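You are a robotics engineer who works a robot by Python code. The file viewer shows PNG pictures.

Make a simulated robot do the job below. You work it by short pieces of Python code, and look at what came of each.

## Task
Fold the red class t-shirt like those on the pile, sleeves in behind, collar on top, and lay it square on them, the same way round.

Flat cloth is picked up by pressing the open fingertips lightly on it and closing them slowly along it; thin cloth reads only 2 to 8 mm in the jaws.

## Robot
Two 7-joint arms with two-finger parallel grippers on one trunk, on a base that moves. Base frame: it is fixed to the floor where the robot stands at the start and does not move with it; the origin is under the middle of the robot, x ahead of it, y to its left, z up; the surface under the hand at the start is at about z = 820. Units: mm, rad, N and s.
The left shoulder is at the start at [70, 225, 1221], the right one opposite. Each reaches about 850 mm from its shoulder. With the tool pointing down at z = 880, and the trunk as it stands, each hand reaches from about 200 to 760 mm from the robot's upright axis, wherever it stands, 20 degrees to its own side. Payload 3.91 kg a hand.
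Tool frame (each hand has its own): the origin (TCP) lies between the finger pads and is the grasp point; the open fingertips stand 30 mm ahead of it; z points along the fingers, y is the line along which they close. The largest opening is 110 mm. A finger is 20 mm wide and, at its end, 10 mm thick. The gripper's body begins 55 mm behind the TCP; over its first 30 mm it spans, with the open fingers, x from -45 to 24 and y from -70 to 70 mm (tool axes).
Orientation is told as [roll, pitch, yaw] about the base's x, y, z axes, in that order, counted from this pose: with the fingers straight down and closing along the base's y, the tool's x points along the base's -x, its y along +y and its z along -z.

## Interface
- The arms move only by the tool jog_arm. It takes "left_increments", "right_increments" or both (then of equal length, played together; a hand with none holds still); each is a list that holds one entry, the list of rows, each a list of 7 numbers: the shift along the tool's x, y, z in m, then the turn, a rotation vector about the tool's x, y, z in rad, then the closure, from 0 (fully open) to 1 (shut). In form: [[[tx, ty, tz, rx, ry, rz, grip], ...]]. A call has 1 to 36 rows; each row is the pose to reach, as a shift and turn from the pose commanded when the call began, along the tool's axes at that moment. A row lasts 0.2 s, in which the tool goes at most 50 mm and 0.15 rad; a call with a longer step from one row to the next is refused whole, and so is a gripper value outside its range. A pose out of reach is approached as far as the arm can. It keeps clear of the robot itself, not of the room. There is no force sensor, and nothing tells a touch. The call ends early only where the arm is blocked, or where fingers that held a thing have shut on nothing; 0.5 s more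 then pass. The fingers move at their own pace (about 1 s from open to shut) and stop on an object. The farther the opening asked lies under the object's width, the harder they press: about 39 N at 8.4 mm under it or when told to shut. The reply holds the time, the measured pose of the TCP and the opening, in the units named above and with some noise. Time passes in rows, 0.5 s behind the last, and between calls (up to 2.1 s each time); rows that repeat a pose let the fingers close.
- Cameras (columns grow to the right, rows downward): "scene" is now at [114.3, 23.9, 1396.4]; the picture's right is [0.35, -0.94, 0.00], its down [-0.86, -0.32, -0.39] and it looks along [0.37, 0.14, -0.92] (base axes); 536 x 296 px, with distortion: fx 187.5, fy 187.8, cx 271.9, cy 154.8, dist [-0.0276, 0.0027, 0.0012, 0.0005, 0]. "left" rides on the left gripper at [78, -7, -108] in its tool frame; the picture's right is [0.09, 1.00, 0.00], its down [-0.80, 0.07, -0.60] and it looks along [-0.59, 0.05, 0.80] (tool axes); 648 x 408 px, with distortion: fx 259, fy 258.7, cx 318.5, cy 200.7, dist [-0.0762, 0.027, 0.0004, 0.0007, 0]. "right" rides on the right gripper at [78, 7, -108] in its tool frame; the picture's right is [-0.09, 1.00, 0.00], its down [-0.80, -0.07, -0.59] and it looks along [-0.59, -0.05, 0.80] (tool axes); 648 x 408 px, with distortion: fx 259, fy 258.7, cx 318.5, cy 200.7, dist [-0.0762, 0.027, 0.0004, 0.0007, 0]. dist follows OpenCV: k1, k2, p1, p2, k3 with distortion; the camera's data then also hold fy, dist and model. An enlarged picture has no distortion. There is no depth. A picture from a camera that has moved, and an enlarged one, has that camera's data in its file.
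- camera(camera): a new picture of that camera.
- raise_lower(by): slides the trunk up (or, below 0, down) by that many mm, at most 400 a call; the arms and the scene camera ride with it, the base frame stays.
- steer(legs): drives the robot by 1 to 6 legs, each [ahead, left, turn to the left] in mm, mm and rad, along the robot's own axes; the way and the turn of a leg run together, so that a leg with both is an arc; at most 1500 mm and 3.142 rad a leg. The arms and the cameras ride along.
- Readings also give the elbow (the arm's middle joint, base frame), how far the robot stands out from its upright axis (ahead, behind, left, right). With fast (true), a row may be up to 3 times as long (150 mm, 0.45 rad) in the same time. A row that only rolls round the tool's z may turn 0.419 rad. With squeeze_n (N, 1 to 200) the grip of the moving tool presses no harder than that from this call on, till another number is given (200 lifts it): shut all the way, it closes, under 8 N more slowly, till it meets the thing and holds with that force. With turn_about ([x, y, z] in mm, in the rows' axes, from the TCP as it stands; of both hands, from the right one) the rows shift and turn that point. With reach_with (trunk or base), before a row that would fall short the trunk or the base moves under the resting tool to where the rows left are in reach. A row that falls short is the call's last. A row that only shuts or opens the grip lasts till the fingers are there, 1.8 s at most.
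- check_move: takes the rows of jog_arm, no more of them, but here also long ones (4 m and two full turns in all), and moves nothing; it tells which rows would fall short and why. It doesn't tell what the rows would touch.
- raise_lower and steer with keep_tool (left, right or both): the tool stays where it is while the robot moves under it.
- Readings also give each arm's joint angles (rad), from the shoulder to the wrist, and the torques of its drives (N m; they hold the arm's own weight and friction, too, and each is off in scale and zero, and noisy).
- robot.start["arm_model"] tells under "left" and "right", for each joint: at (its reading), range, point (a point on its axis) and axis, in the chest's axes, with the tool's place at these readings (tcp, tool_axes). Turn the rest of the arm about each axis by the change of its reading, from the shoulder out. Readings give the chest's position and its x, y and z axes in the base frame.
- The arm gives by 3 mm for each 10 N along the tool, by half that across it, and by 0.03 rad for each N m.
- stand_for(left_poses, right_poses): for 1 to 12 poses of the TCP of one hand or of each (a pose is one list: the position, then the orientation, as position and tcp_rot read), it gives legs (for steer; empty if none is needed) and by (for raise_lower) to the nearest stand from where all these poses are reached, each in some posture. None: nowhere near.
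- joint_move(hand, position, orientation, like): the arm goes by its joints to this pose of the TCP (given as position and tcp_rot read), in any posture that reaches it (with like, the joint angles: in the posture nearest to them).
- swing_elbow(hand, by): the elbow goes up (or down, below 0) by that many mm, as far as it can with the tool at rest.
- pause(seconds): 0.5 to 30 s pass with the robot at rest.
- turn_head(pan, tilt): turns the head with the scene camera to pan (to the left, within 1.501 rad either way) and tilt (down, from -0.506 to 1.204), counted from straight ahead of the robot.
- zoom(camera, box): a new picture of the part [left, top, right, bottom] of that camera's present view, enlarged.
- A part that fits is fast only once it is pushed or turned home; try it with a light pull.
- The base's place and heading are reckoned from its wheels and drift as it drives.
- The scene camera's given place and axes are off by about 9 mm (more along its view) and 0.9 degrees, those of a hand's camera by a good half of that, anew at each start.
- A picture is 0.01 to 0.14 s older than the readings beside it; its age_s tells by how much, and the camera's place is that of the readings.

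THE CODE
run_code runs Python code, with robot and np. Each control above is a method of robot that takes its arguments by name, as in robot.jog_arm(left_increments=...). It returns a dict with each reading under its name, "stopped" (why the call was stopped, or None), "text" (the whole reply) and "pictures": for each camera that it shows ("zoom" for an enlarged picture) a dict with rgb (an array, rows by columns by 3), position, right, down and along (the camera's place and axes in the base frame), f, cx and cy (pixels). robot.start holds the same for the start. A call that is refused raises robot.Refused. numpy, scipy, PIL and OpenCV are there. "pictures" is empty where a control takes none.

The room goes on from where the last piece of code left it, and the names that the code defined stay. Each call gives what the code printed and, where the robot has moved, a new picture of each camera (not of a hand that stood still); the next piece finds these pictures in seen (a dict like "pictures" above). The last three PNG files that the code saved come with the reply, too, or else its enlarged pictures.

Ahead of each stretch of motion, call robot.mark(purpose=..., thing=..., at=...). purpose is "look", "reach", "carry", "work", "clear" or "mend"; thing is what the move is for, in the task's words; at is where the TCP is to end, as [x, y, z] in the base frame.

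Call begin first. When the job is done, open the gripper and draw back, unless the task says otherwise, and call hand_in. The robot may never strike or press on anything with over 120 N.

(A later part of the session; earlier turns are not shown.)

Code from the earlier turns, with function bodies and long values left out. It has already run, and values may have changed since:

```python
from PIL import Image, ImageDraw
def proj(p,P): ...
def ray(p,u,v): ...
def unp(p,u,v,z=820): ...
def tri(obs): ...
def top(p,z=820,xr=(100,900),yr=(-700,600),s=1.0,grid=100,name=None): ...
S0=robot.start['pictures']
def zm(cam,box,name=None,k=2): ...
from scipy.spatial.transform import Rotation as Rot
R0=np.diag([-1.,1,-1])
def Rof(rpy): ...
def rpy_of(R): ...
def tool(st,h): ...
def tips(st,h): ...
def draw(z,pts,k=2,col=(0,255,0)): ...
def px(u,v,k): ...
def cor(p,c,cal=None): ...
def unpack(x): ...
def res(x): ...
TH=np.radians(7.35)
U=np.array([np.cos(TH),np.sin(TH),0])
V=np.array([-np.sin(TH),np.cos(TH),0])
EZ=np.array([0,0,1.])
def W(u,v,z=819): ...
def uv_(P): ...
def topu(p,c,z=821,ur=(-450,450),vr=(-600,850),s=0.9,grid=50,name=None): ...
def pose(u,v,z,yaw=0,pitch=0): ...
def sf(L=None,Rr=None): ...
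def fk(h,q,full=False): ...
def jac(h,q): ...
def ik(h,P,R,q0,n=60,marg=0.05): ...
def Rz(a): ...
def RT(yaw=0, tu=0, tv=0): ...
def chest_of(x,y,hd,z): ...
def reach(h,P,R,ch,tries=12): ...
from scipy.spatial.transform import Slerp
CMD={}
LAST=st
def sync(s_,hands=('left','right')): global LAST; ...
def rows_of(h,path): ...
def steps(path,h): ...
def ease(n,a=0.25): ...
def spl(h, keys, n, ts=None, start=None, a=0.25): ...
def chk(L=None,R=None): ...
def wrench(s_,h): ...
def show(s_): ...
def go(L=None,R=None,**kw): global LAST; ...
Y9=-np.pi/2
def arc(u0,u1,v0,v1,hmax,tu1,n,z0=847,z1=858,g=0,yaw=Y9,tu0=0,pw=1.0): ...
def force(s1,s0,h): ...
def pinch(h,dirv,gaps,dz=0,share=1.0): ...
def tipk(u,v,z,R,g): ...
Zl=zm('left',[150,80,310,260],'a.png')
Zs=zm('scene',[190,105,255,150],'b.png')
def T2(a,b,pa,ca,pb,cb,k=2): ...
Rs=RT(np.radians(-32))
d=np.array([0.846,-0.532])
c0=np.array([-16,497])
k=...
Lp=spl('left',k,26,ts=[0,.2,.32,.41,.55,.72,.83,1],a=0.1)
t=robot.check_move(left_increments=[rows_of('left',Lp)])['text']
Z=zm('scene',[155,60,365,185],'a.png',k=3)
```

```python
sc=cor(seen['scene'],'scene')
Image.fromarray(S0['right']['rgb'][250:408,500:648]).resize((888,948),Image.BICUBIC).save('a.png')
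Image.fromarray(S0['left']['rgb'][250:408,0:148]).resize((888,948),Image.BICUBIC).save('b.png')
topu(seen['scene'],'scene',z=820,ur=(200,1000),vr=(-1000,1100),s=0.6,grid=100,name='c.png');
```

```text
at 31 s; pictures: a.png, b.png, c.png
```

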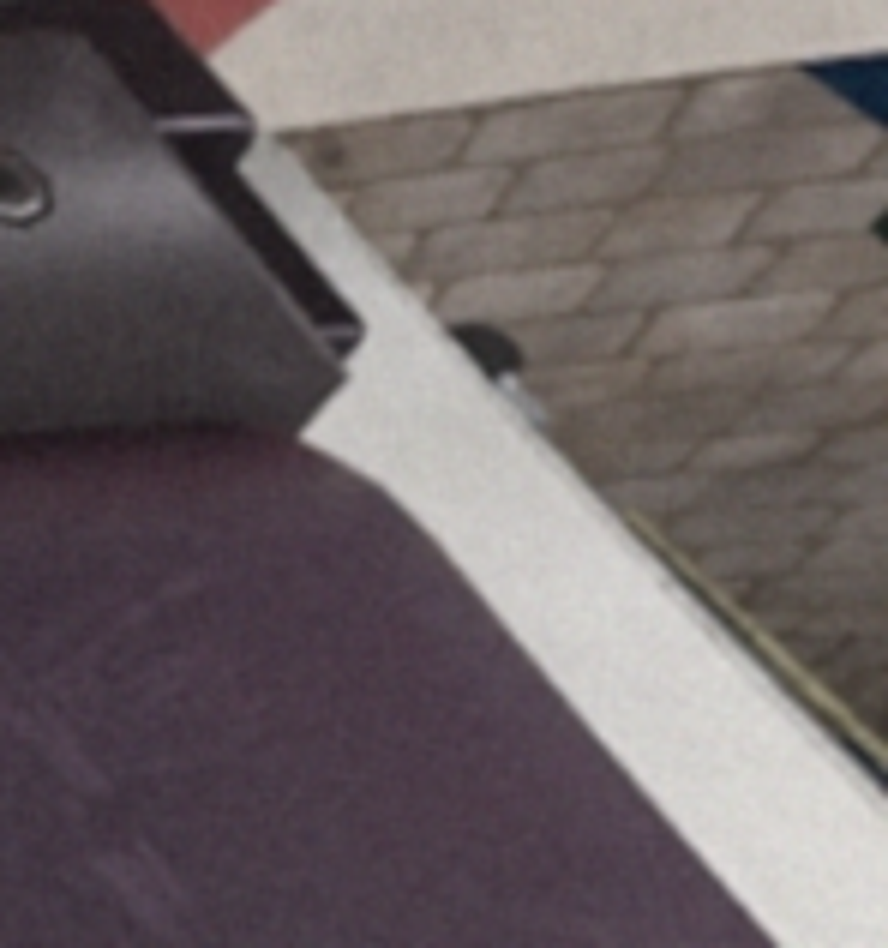

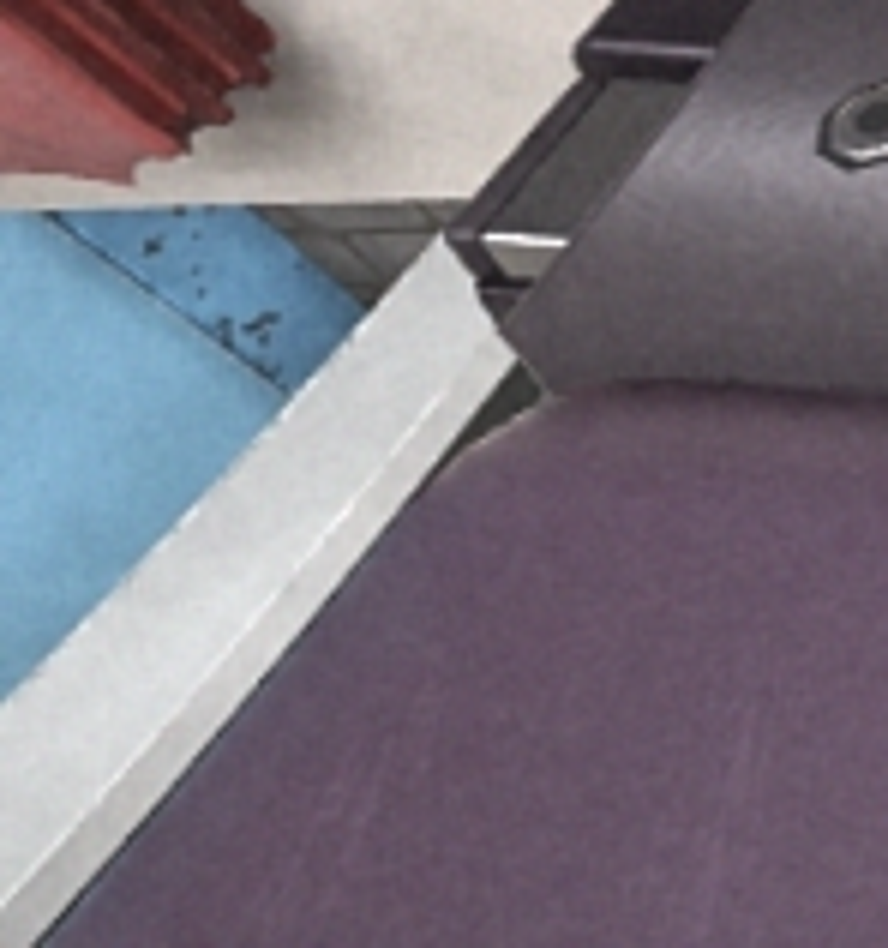

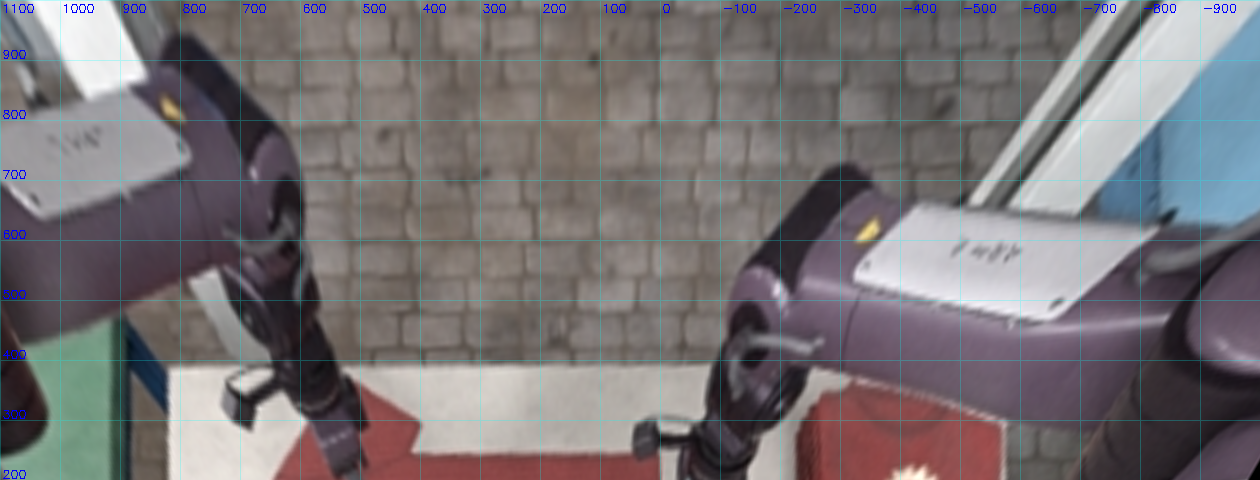

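```python
sync(LAST); save=dict(CMD)
def vchk(off,L,R):
    # paths as seen from a robot shifted by off (arms ride along)
    f=lambda p:[(P-off,Rm,g) for P,Rm,g in p] if p else None
    chk(f(L),f(R))
for off in ([155,25,-170],[155,25,-200],[165,25,-170]):
    off=np.array(off,float); sh=np.r_[off[:2],0]
    Lp=[(CMD['left'][0]+sh,CMD['left'][1],43)]+spl('left',[(W(338,529,900),RT(Y9),43)],3,start=(CMD['left'][0]+sh,CMD['left'][1],43))+[(W(338,529,849),RT(Y9),43)]+arc(318,-45,529,529,160,0.7,22,z0=850,z1=868,pw=0.6)+[tipk(-110,480,835,RT(Y9-0.5),50)]
    Rp=[(CMD['right'][0]+sh,CMD['right'][1],43)]+spl('right',[(W(217,18,900),RT(Y9),43)],3,start=(CMD['right'][0]+sh,CMD['right'][1],43))+[(W(217,18,849),RT(Y9),43)]+arc(199,68,18,18,56,0.7,22,z0=850,z1=865,pw=0.6)+[tipk(0,18,835,RT(Y9),20)]
    print(off); vchk(off,Lp,Rp)
print(sf([pose(338,529,849,Y9)],[pose(217,18,849,Y9)]))
```

```text
[ 155.   25. -170.]
L (np.float64(170.0), 0.854)
R (np.float64(170.0), 0.7)
left hand would fall short: row 4, 5, 20, 21, 22, 23, 24, 25, 26, 27, 28 (row 4: joint 3 at its end (1 is at the shoulder); short by 26.0 mm and 0.105 rad; the last pose is in reach with the trunk moved by 100.0 mm; with reach_with the robot looks for a place from which the rows are in reach)
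[ 155.   25. -200.]
L (np.float64(200.0), 0.854)
R (np.float64(200.0), 0.7)
left hand would fall short: row 4, 5, 19, 20, 21, 22, 23, 24, 25, 26, 27, 28 (row 4: joint 3 at its end (1 is at the shoulder); short by 30.0 mm and 0.122 rad; the last pose is in reach with the trunk moved by 100.0 mm; with reach_with the robot looks for a place from which the rows are in reach)
[ 165.   25. -170.]
L (np.float64(170.0), 0.854)
R (np.float64(170.0), 0.7)
left hand would fall short: row 4, 5, 19, 20, 21, 22, 23, 24, 25, 26, 27, 28 (row 4: joint 3 at its end (1 is at the shoulder); short by 15.0 mm and 0.07 rad; the last pose is in reach with the trunk moved by 100.0 mm; with reach_with the robot looks for a place from which the rows are in reach)
legs: [[1200.0, 0.0, 0.0]]
by: -100.0
at 31 s; pictures: scene
```

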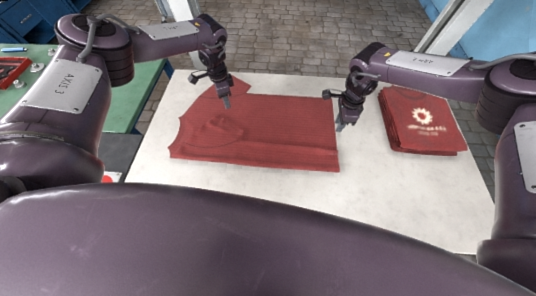

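```python
def RL_(yaw,lean=0,tu=0):
    # lean: about the closing axis, fingers toward the camera side (+tool x); tu: then toward +u
    return Rz(TH)@Rot.from_rotvec([0,-tu,0]).as_matrix()@Rz(yaw)@R0@Rot.from_rotvec([0,lean,0]).as_matrix()
def arc2(a,b,hmax,Ra,Rb,n,pw=0.6,g=0):
    sl=Slerp([0,1],Rot.from_matrix([Ra,Rb])); out=[]
    for t in ease(n,0.2):
        s_=pw*0.5*(1-np.cos(np.pi*t))+(1-pw)*t; R=sl(min(t,1)).as_matrix()
        out.append(tipk(a[0]+(b[0]-a[0])*s_,a[1]+(b[1]-a[1])*s_,a[2]+(b[2]-a[2])*t+hmax*np.sin(np.pi*t),R,g))
    return out
def vtest(off,turn,L,R):
    b=np.r_[LAST['robot x, y, heading'][:2],0]; Q=Rz(-turn)
    f=lambda p:[(Q@(P-off-b)+b,Q@Rm,g) for P,Rm,g in p]
    kw={}
    if L: kw['left_increments']=[rows_of('left',f(L))]
    if R: kw['right_increments']=[rows_of('right',f(R))]
    try: t=robot.check_move(**kw)['text']
    except robot.Refused as e: t=str(e)
    print(off,round(turn,2),t.replace('; with reach_with the robot looks for a place from which the rows are in reach','').replace(' (1 is at the shoulder)',''))
for off,turn,lean in (([155,25,-120],0,0.45),([155,25,-160],0,0.45),([160,25,-120],-0.07,0.45),([160,25,-120],-0.07,0.35),([160,0,-100],-0.07,0.55)):
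    off=np.array(off,float)
    Ra=RL_(np.radians(-122),lean); Rb=RL_(np.radians(-58),lean)
    Lp=[tipk(300,500,890,Ra,43),tipk(334,518,860,Ra,43),tipk(334,518,819,Ra,43)]+arc2((318,528,820),(-45,528,838),160,Ra,Rb,16)
    Rp=[tipk(200,18,890,RT(Y9),43),tipk(217,18,860,RT(Y9),43),tipk(217,18,819,RT(Y9),43)]+arc2((199,18,820),(68,18,835),56,RT(Y9),RT(Y9,tu=0.7),16)
    vtest(off,turn,Lp,Rp)
print(RL_(np.radians(-122),0.45)[:,2]@np.array([U,V,EZ]).T)
```

```text
[ 155.   25. -120.] 0 every row is in reach
[ 155.   25. -160.] 0 every row is in reach
[ 160.   25. -120.] -0.07 every row is in reach
[ 160.   25. -120.] -0.07 every row is in reach
[ 160.    0. -100.] -0.07 left hand would fall short: row 12, 13, 14 (row 12: joint 3, 5 at its end; short by 30.0 mm and 0.07 rad; another posture of the arm reaches the last pose)
[ 0.23   0.369 -0.9  ]
at 31 s; pictures: scene
```

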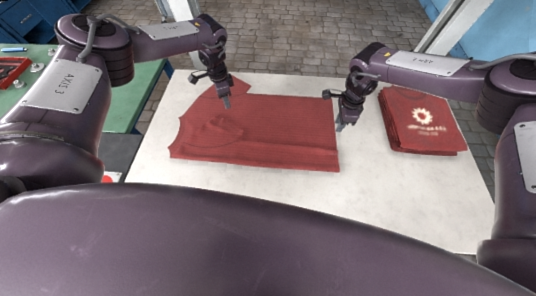

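```python
Ra=RL_(np.radians(-122),0.4); Rb=RL_(np.radians(-58),0.4)
robot.mark(purpose='reach',thing='far sleeve and hem corner of the red t-shirt',at=list(map(float,tipk(330,515,870,Ra,43)[0].round())))
s_=robot.steer(legs=[[155,25,0]]); sync(s_); show(s_)
if not s_['stopped']:
    s_=robot.raise_lower(by=-125,keep_tool='both'); sync(s_); show(s_)
    Lp=spl('left',[tipk(328,513,870,Ra,43)],11); Rp=spl('right',[tipk(212,18,870,RT(Y9),40)],11)
    t=robot.check_move(left_increments=[rows_of('left',Lp)],right_increments=[rows_of('right',Rp)])['text']; print(t,steps(Lp,'left'),steps(Rp,'right'))
    if 'every row' in t: go(Lp,Rp)
```

```text
t 33.3 stopped None chest [158.7, 25.4, 1321.9] base [148.8, 27.9, 0.0]
left uvz [257.4 473.7 931. ] err [0. 0. 0.] roterr [0. 0. 0.] gap 43.7 
   q [1.529, 0.471, -2.044, 0.869, -1.154, 0.276, 1.031] tau [20.04, 0.39, 5.12, -0.97, -0.09, -0.24, 0.17] elb [496.0, 369.0, 1302.0]
right uvz [171.7  20.7 929.9] err [0. 0. 0.] roterr [0. 0. 0.] gap 28.9 
   q [1.614, 0.321, -2.162, 1.107, -1.054, 0.286, -2.423] tau [19.71, -0.13, 7.6, -3.16, -0.05, -0.15, -0.03] elb [510.0, -280.0, 1324.0]
t 35.9 stopped None chest [156.7, 25.2, 1198.9] base [148.8, 27.9, 0.0]
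left uvz [256.1 473.8 932.9] err [0. 0. 0.] roterr [0. 0. 0.] gap 43.7 
   q [1.766, 0.541, -1.997, 1.011, -1.375, 0.311, 1.03] tau [18.45, -1.68, 5.64, -1.38, 0.03, -0.17, 0.18] elb [484.0, 388.0, 1243.0]
right uvz [170.6  20.5 931.1] err [0. 0. 0.] roterr [0. 0. 0.] gap 28.9 
   q [1.854, 0.386, -2.096, 1.244, -1.248, 0.379, -2.419] tau [18.45, -0.54, 8.07, -4.22, 0.17, -0.17, -0.05] elb [496.0, -298.0, 1269.0]
every row is in reach (np.float64(9.3), 0.123) (np.float64(6.0), 0.001)
t 38.8 stopped None chest [157.1, 25.3, 1197.4] base [148.8, 27.9, 0.0]
left uvz [322.8 502.5 897.1] err [ 1.  -0.6 -0.5] roterr [-0.002  0.001 -0.001] gap 43.7 
   q [1.707, 0.291, -2.279, 0.77, -1.208, 0.162, 0.106] tau [20.49, -0.77, 3.24, -3.57, -0.15, -0.5, 0.15] elb [512.0, 321.0, 1224.0]
right uvz [213.2  18.5 899.7] err [ 1.2  0.5 -0.3] roterr [-0.004 -0.001  0.001] gap 38.8 
   q [1.752, 0.216, -2.175, 0.925, -1.208, 0.469, -2.529] tau [20.66, -0.73, 6.1, -4.97, -0.05, -0.08, -0.06] elb [513.0, -249.0, 1240.0]
at 39 s; pictures: scene, right, left
```

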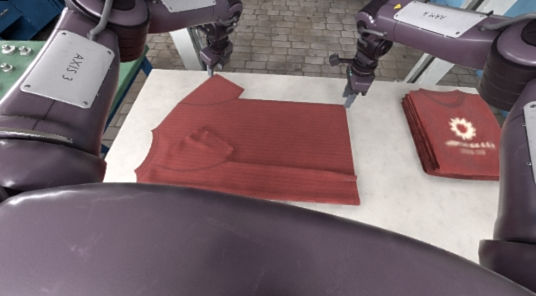

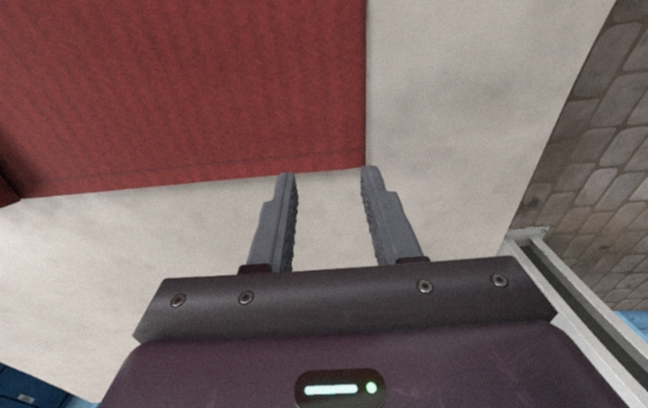

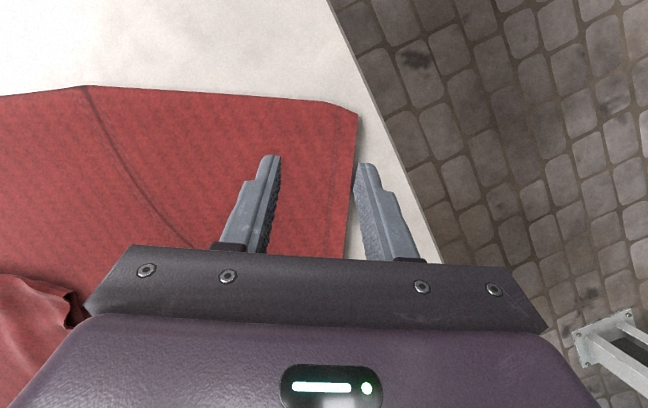

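```python
topu(seen['left'],'left',z=823,ur=(200,420),vr=(420,660),s=4,grid=20,name='a.png')
topu(seen['right'],'right',z=822,ur=(-100,300),vr=(-60,140),s=2.5,grid=20,name='b.png')
Z=zm('scene',[120,60,380,215])
topu(Z,'scene',z=823,ur=(-250,420),vr=(-100,780),s=1.5,name='c.png');
```

```text
at 39 s; pictures: a.png, b.png, c.png
```

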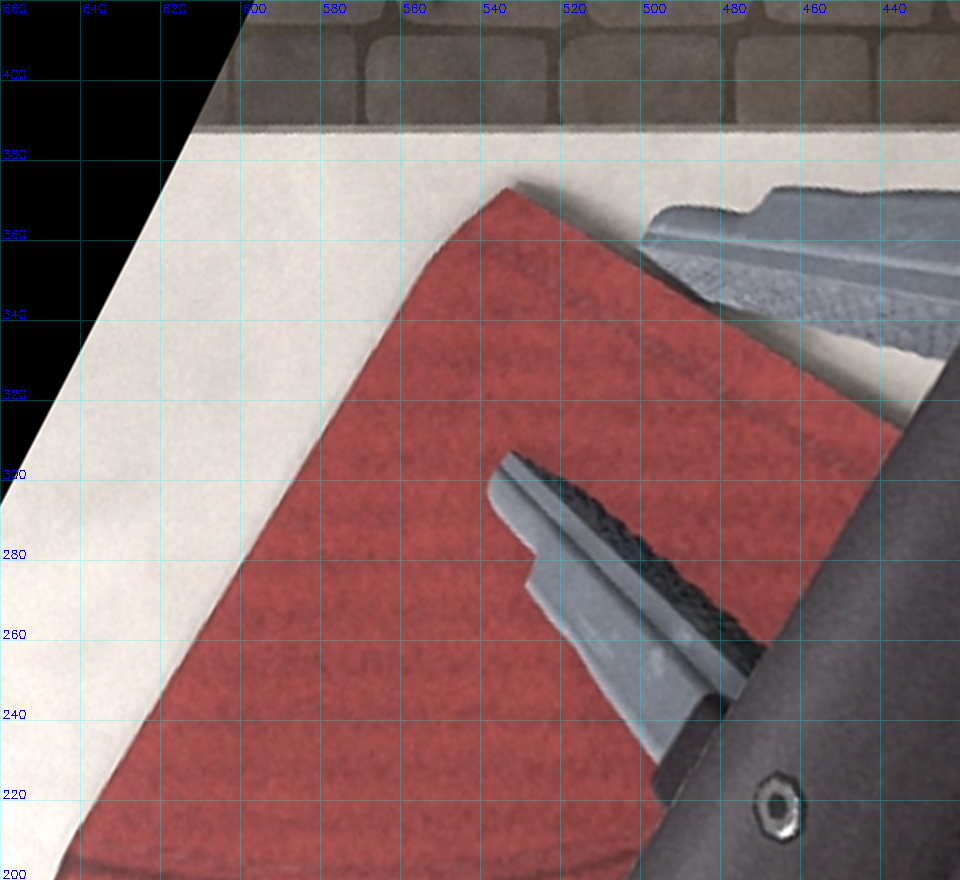

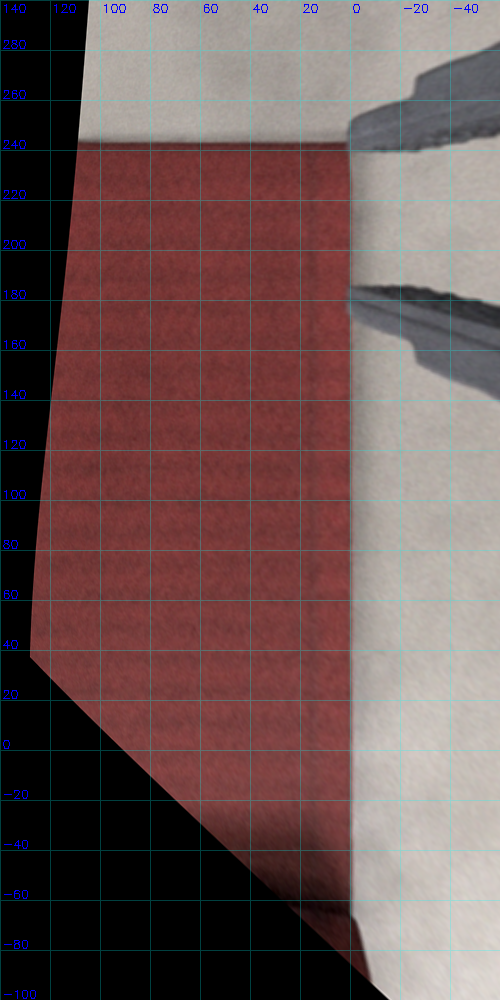

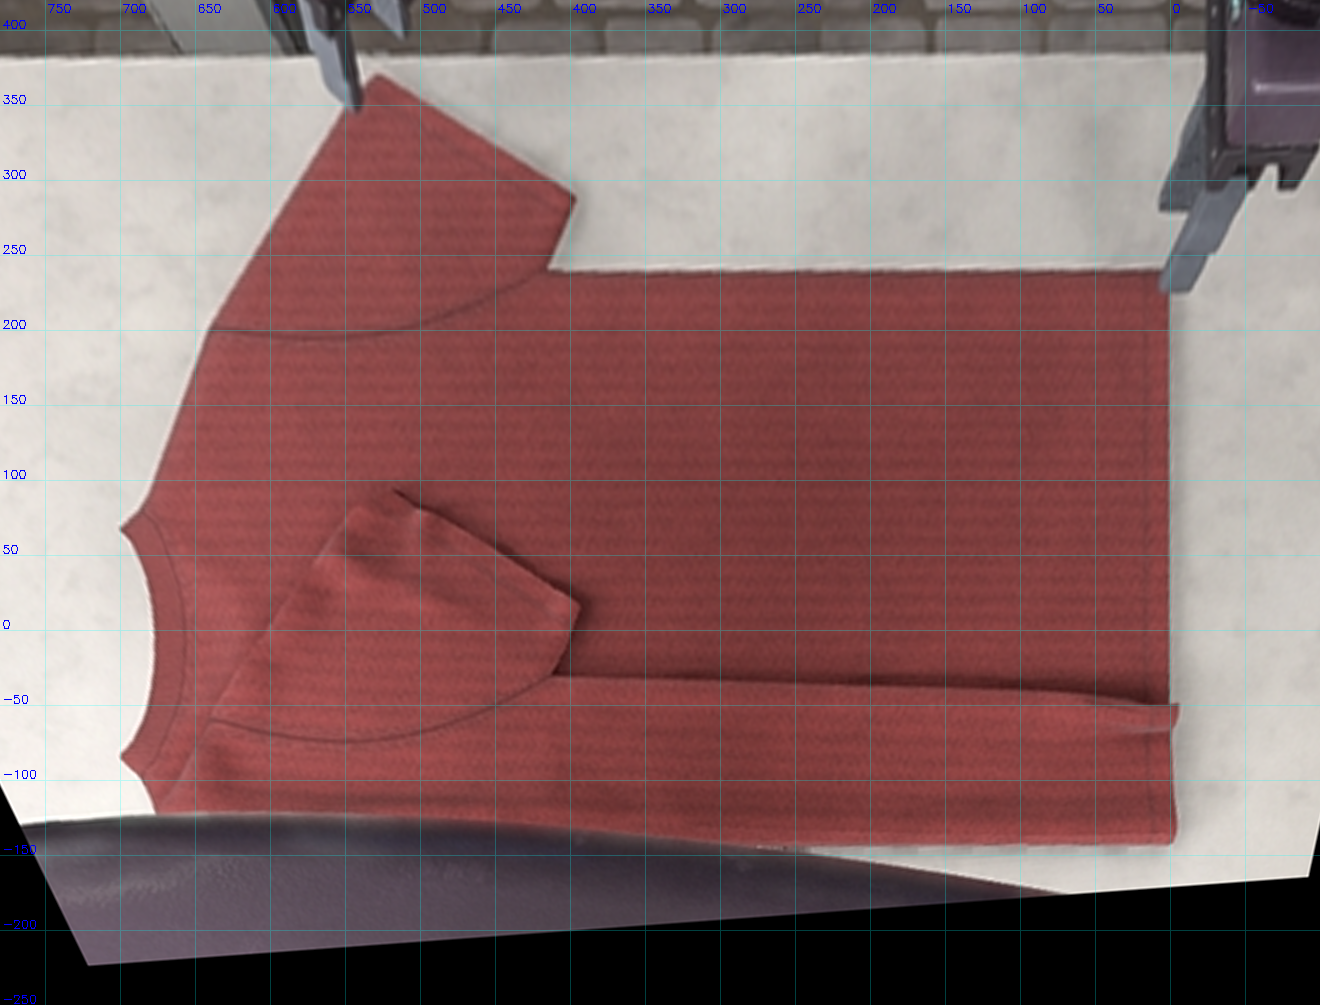

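```python
Lp=spl('left',[tipk(340,533.5,823.6,Ra,43)],6,a=0.45); Rp=spl('right',[tipk(215.5,17.5,819.7,RT(Y9),40)],6,a=0.45)
t=robot.check_move(left_increments=[rows_of('left',Lp)],right_increments=[rows_of('right',Rp)])['text']; print(t,steps(Lp,'left'),steps(Rp,'right'))
robot.mark(purpose='reach',thing='far sleeve and hem corner of the red t-shirt',at=list(map(float,Lp[-1][0].round())))
if 'every row' in t: go(Lp,Rp)
```

```text
every row is in reach (np.float64(13.0), 0.0) (np.float64(12.6), 0.0)
t 40.8 stopped None chest [155.2, 24.9, 1196.3] base [148.7, 27.9, 0.0]
left uvz [335.7 522.6 853.6] err [ 1.9 -1.   2.4] roterr [ 0.001 -0.005 -0.001] gap 42.6 
   q [1.557, 0.236, -2.272, 0.532, -1.143, 0.18, 0.005] tau [17.35, -0.24, 1.91, -2.29, -0.13, -0.16, 0.14] elb [516.0, 304.0, 1180.0]
right uvz [215.9  18.  852.2] err [0.4 0.5 2.5] roterr [-0.004  0.001 -0.   ] gap 38.8 
   q [1.653, 0.169, -2.208, 0.824, -1.14, 0.466, -2.538] tau [16.91, -0.81, 4.14, -4.25, 0.1, -0.07, -0.05] elb [518.0, -236.0, 1209.0]
at 41 s; pictures: scene, right, left
```

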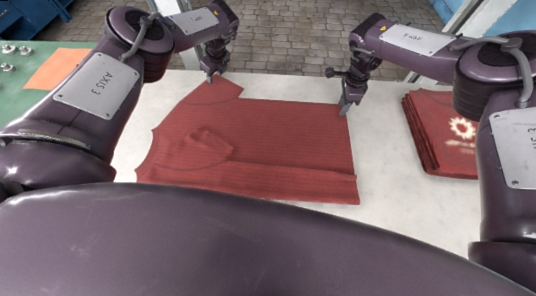

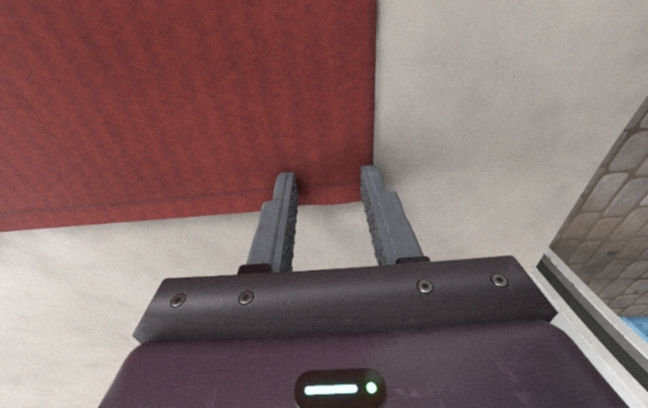

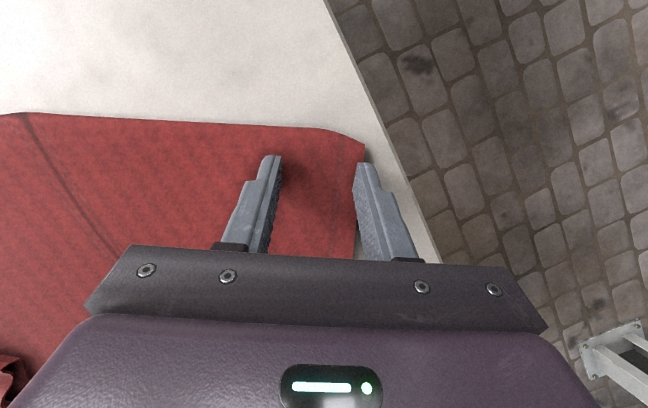

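```python
din=-0.848*U+0.53*V
robot.mark(purpose='reach',thing='far sleeve and hem corner of the red t-shirt',at=list(map(float,(CMD['left'][0]+19*din).round())))
s_=go(pinch('left',din,[38,33,28,23,18,13,0,0,0],dz=-0.5),pinch('right',-U,[35,31,26,22,17,13,0,0,0],dz=-0.5))
zm('left',[240,110,400,240],'a.png');
Z=zm('scene',[120,60,380,215])
topu(Z,'scene',z=823,ur=(-250,420),vr=(-100,780),s=1.5,name='c.png');
```

```text
t 42.7 stopped None chest [155.2, 24.8, 1196.2] base [148.8, 27.9, 0.0]
left uvz [319.  532.2 853.6] err [ 1.7 -1.7  2.9] roterr [-0.001 -0.009 -0.006] gap 4.2 
   q [1.616, 0.36, -2.231, 0.757, -1.138, 0.079, 0.058] tau [15.35, 0.1, 2.3, -1.76, -0.52, 0.01, 0.07] elb [507.0, 340.1, 1197.0]
right uvz [198.3  17.7 852.4] err [0.8 0.2 3.2] roterr [ 0.001 -0.009 -0.   ] gap 5.3 
   q [1.679, 0.262, -2.162, 0.991, -1.127, 0.382, -2.484] tau [15.47, -0.49, 4.67, -2.89, -0.5, 0.12, -0.05] elb [513.0, -263.0, 1217.0]
at 43 s; pictures: scene, right, left, a.png, c.png
```

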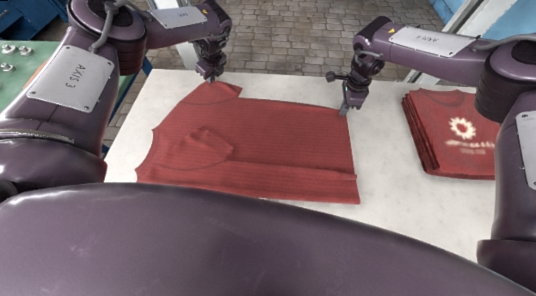

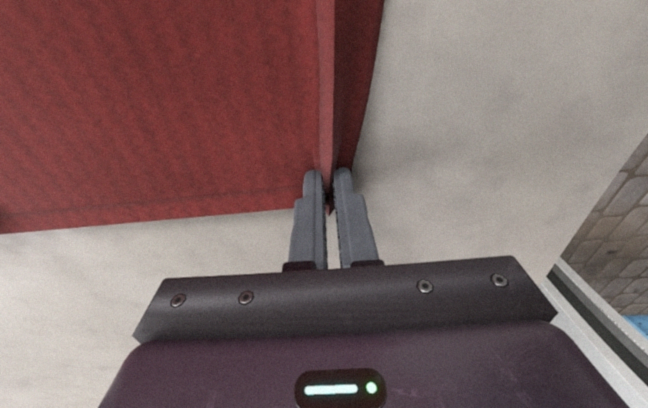

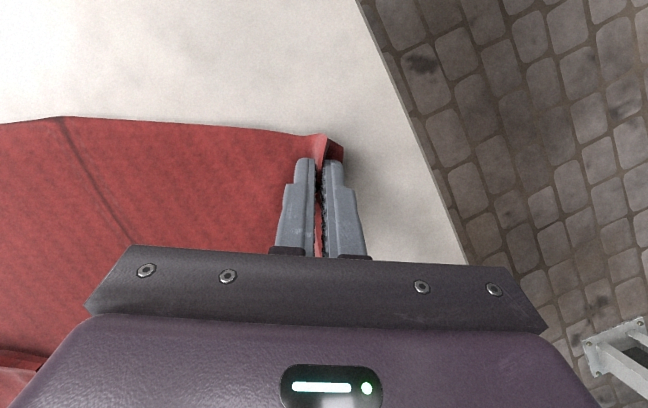

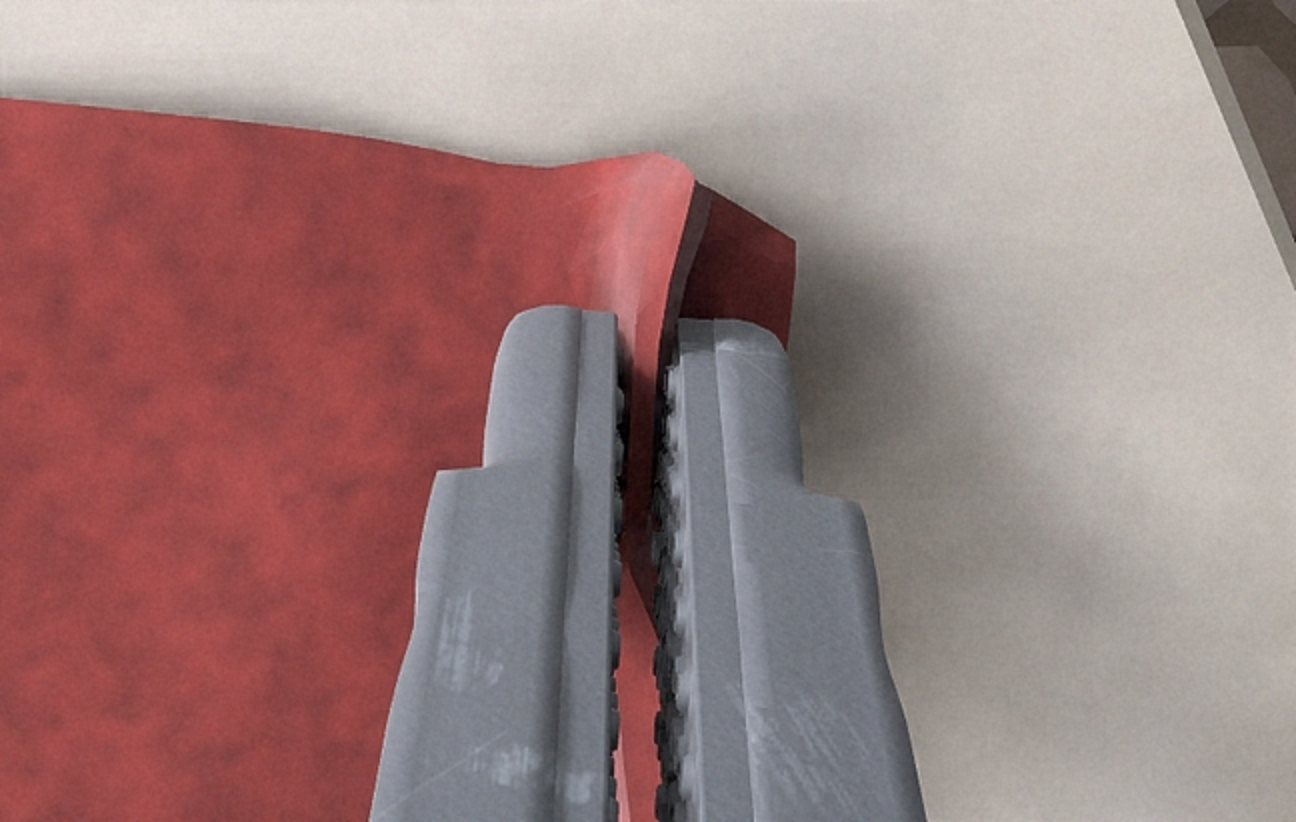

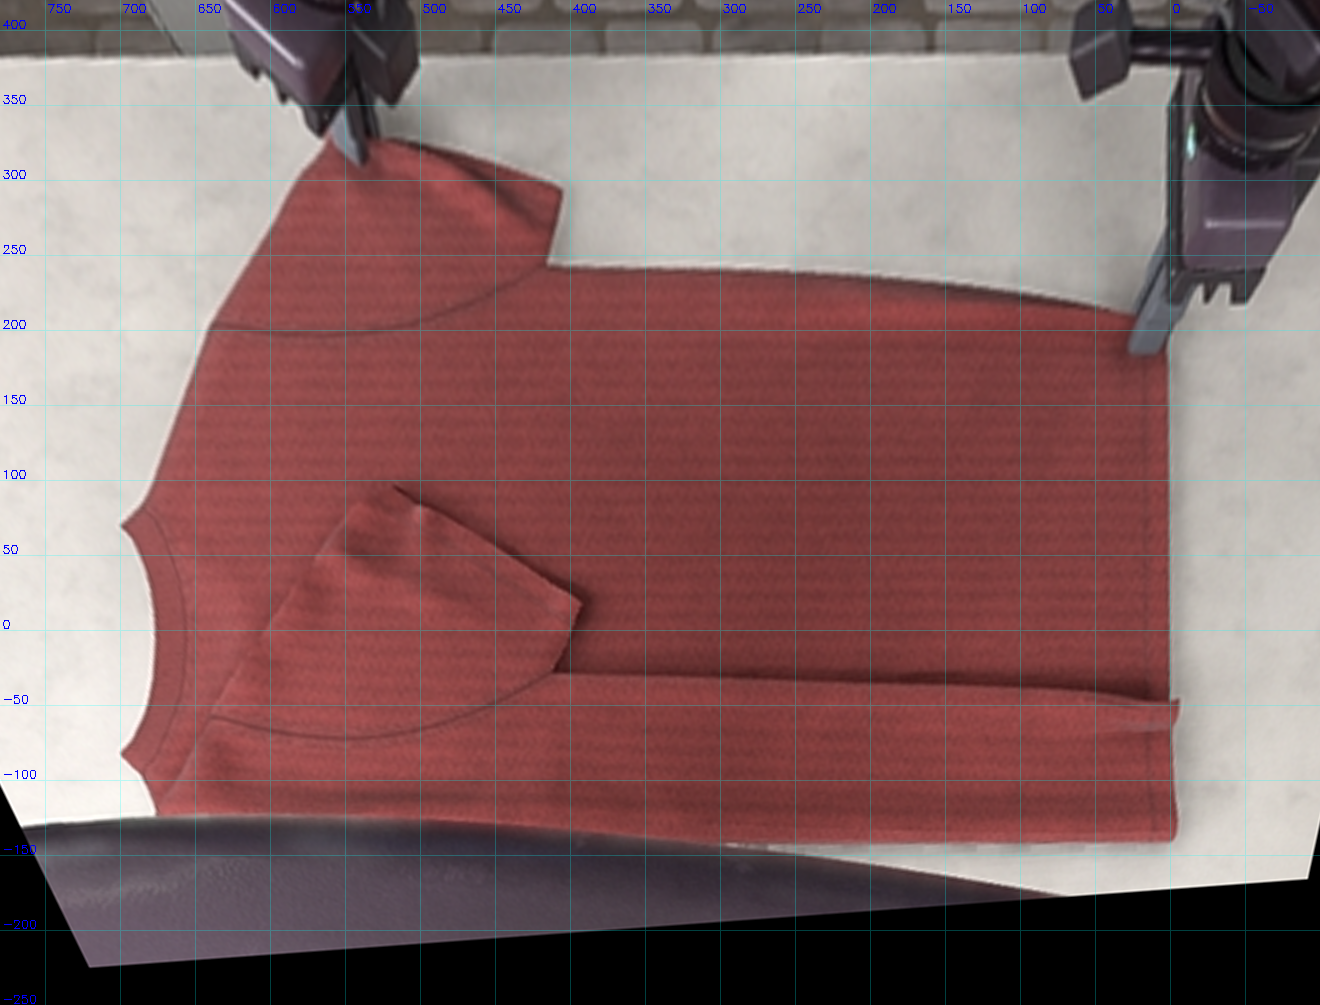

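```python
def tipuv(h): P,R=CMD[h]; return uv_(P+30*R[:,2])
a=tipuv('left'); b=tipuv('right'); print(a,b)
Rb=RL_(np.radians(-58),0.35,tu=0.15)
LF=arc2(a,(-33,546,840),158,Ra,Rb,24); RF=arc2(b,(66,17.5,835),56,RT(Y9),RT(Y9,tu=0.65),24)
t=robot.check_move(left_increments=[rows_of('left',LF)],right_increments=[rows_of('right',RF)])['text']; print(t,steps(LF,'left'),steps(RF,'right'))
robot.mark(purpose='work',thing='fold the far side and sleeve of the red t-shirt in',at=list(map(float,LF[-1][0].round())))
if 'every row' in t:
    s_=go(LF[:20],RF[:20])
    Z=zm('scene',[120,60,380,215],'a.png',k=3)
    topu(Z,'scene',z=828,ur=(-250,420),vr=(-100,780),s=1.5,name='c.png');
```

```text
[323.464 543.835 823.1  ] [197.5  17.5 819.2]
every row is in reach (np.float64(27.1), 0.057) (np.float64(10.7), 0.033)
t 48.1 stopped None chest [154.6, 24.9, 1196.9] base [148.8, 27.9, 0.0]
left uvz [-11.2 536.9 915.1] err [ 1.5  0.2 -1.1] roterr [ 0.    -0.002 -0.003] gap 3.8 
   q [2.258, 0.916, -2.499, 2.267, -1.361, 0.024, 1.761] tau [9.66, -4.91, 5.39, 0.31, -0.68, -0.18, 0.11] elb [380.0, 480.0, 1307.0]
right uvz [ 57.7  17.8 875.6] err [ 0.9  0.3 -0.3] roterr [ 0.002 -0.001  0.003] gap 5.3 
   q [1.78, 0.963, -2.175, 2.157, -0.766, -0.607, -2.285] tau [12.44, -1.43, 8.97, 0.0, 0.86, -0.39, 0.01] elb [402.0, -438.0, 1224.0]
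at 48 s; pictures: scene, right, left, a.png, c.png
```

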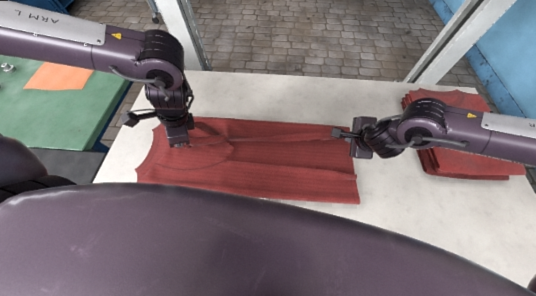

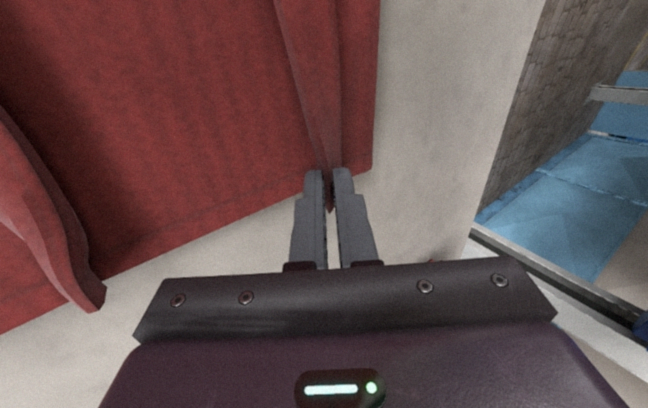

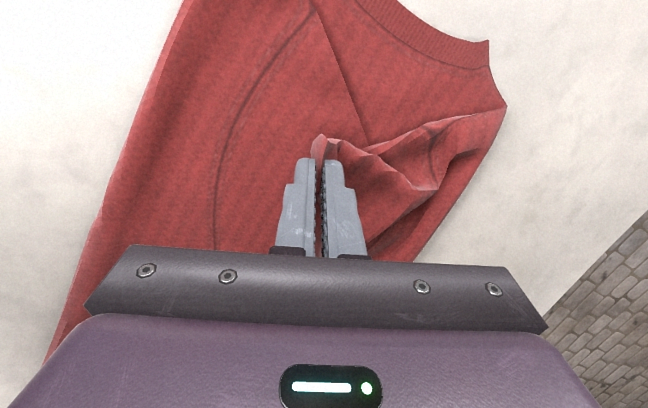

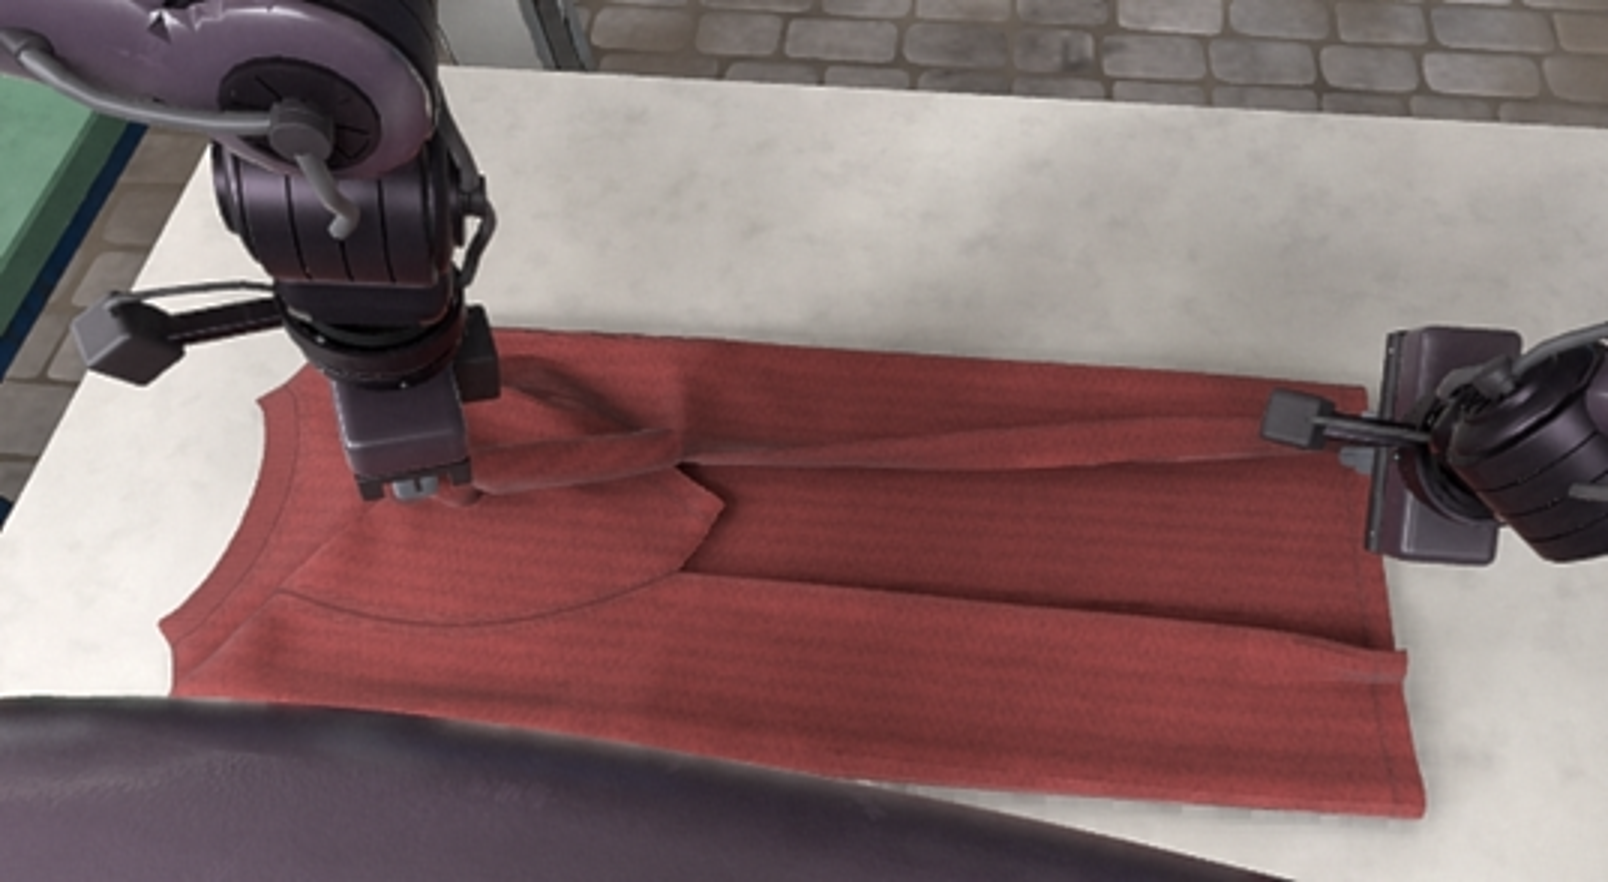

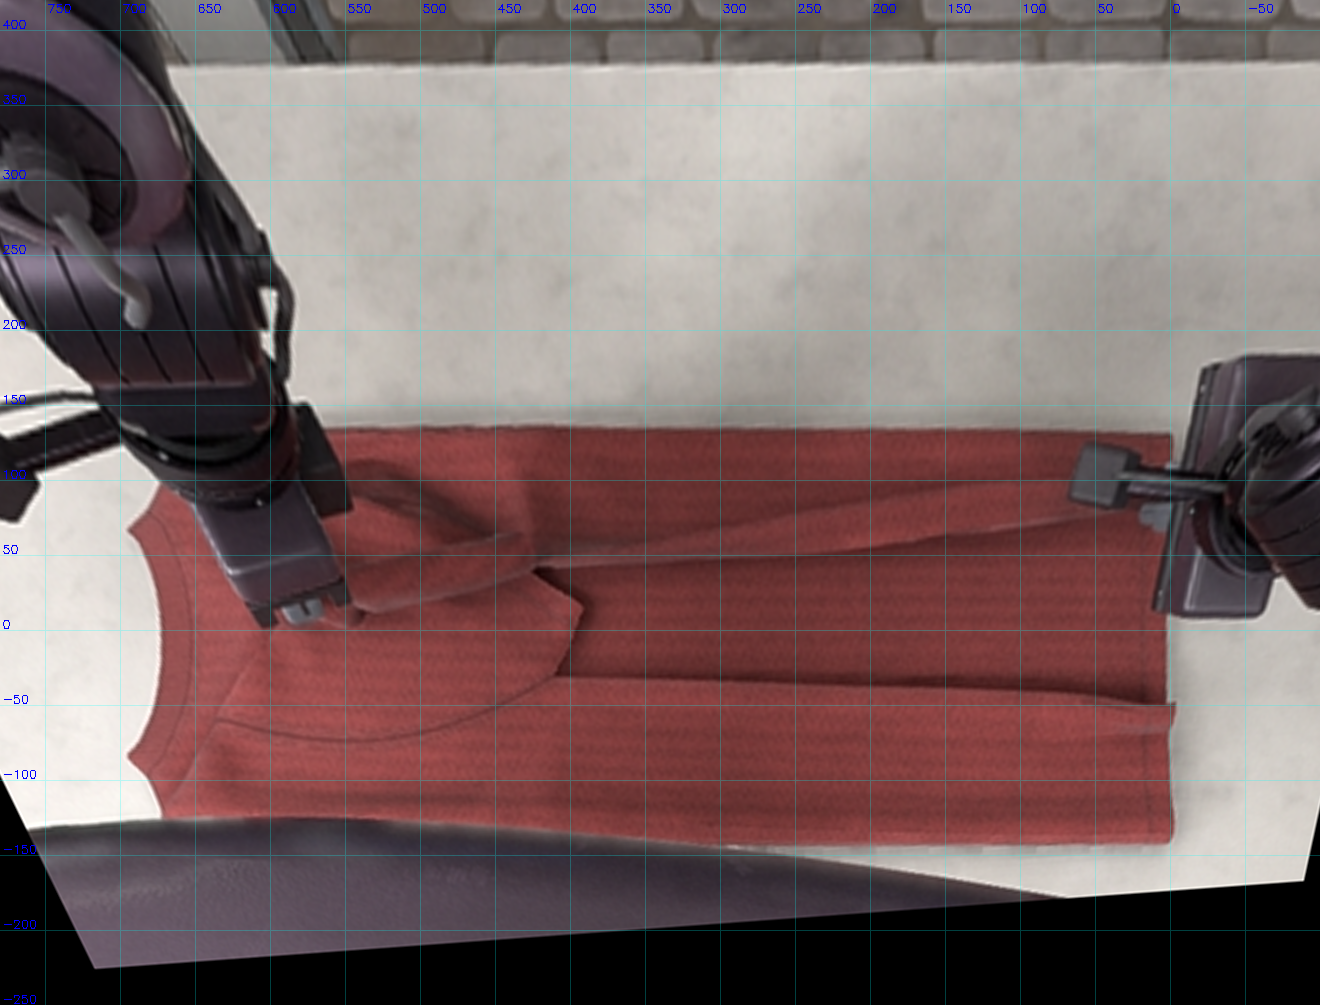

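```python
Zl=zm('left',[270,20,540,260],'a.png')
topu(seen['left'],'left',z=830,ur=(-180,200),vr=(380,740),s=2.5,grid=20,name='c.png');
```

```text
at 48 s; pictures: a.png, c.png
```

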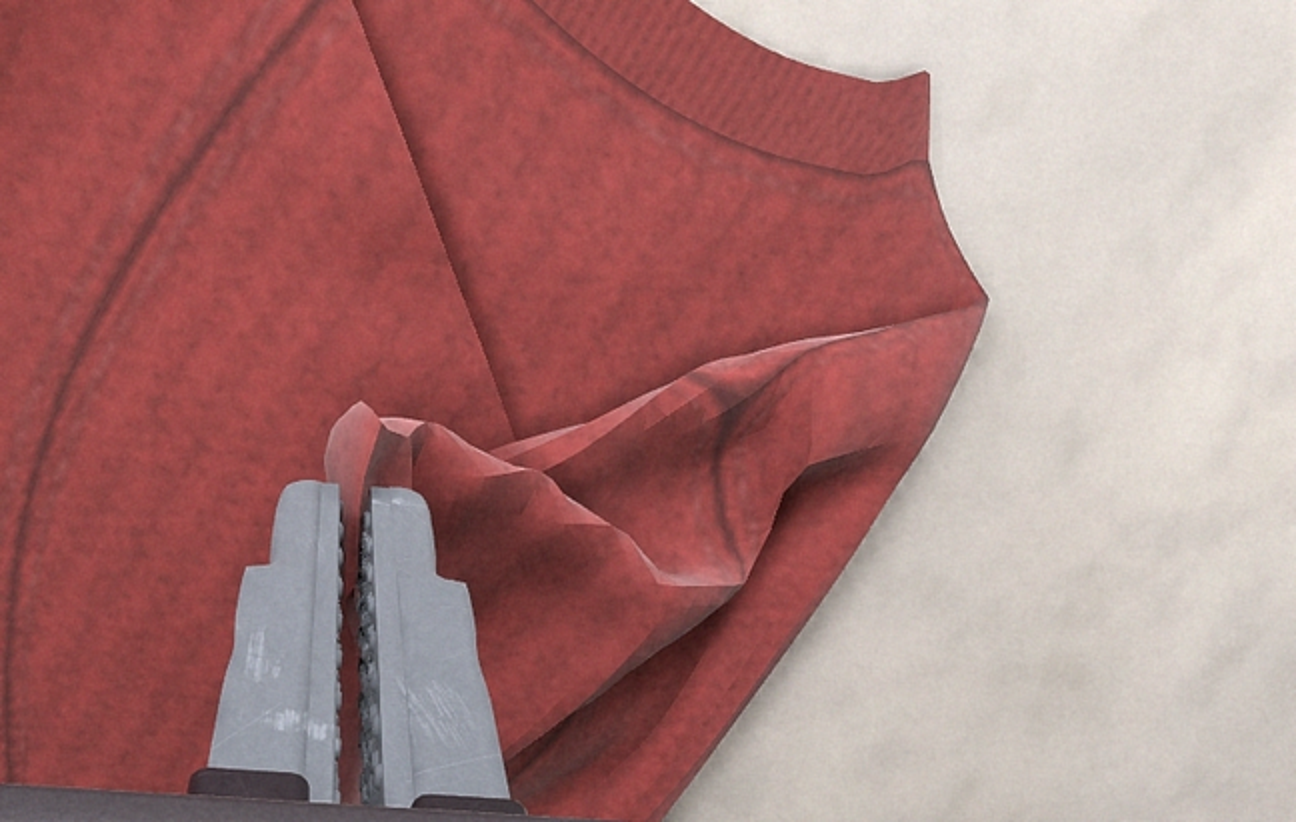

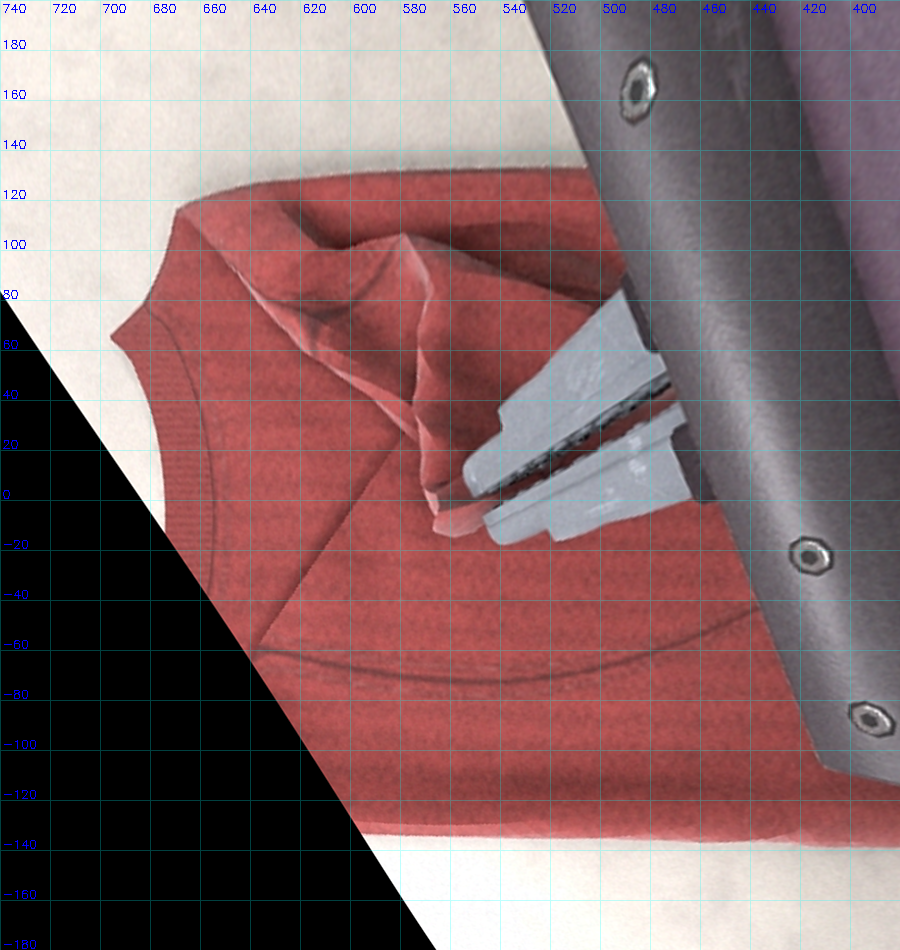

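```python
Rb2=RL_(np.radians(-58),0.3,tu=0.1)
Lp=spl('left',[tipk(-40,541,868,Rb,0),tipk(-50,538,842,Rb2,0)],5); Rp=spl('right',[tipk(65,17.5,836,RT(Y9,tu=0.65),0)],5)
t=robot.check_move(left_increments=[rows_of('left',Lp)],right_increments=[rows_of('right',Rp)])['text']; print(t,steps(Lp,'left'),steps(Rp,'right'))
robot.mark(purpose='work',thing='lay the far flap of the red t-shirt down',at=list(map(float,Lp[-1][0].round())))
if 'every row' in t:
    s_=go(Lp,Rp)
    Z=zm('scene',[120,90,380,215],'a.png',k=3)
    topu(robot.camera(camera='left')['pictures']['left'],'left',z=830,ur=(-180,200),vr=(380,740),s=2.5,grid=20,name='c.png');
```

```text
every row is in reach (np.float64(15.5), 0.052) (np.float64(4.8), 0.017)
t 49.7 stopped None chest [154.3, 24.9, 1196.8] base [148.8, 27.9, 0.0]
left uvz [-47.  531.2 870. ] err [ 1.2  0.7 -1. ] roterr [ 0.001  0.005 -0.001] gap 3.8 
   q [2.115, 0.981, -2.505, 2.3, -1.292, -0.08, 1.88] tau [8.95, -4.26, 4.42, 1.53, -0.52, -0.22, 0.13] elb [381.0, 492.0, 1275.0]
right uvz [ 47.6  17.9 859.6] err [ 0.8  0.4 -0.3] roterr [-0.002  0.001  0.003] gap 5.3 
   q [1.663, 1.028, -2.155, 2.187, -0.628, -0.74, -2.429] tau [11.62, -0.4, 8.39, 1.46, 1.31, -0.48, -0.06] elb [389.0, -449.0, 1202.0]
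at 50 s; pictures: scene, right, left, a.png, c.png
```

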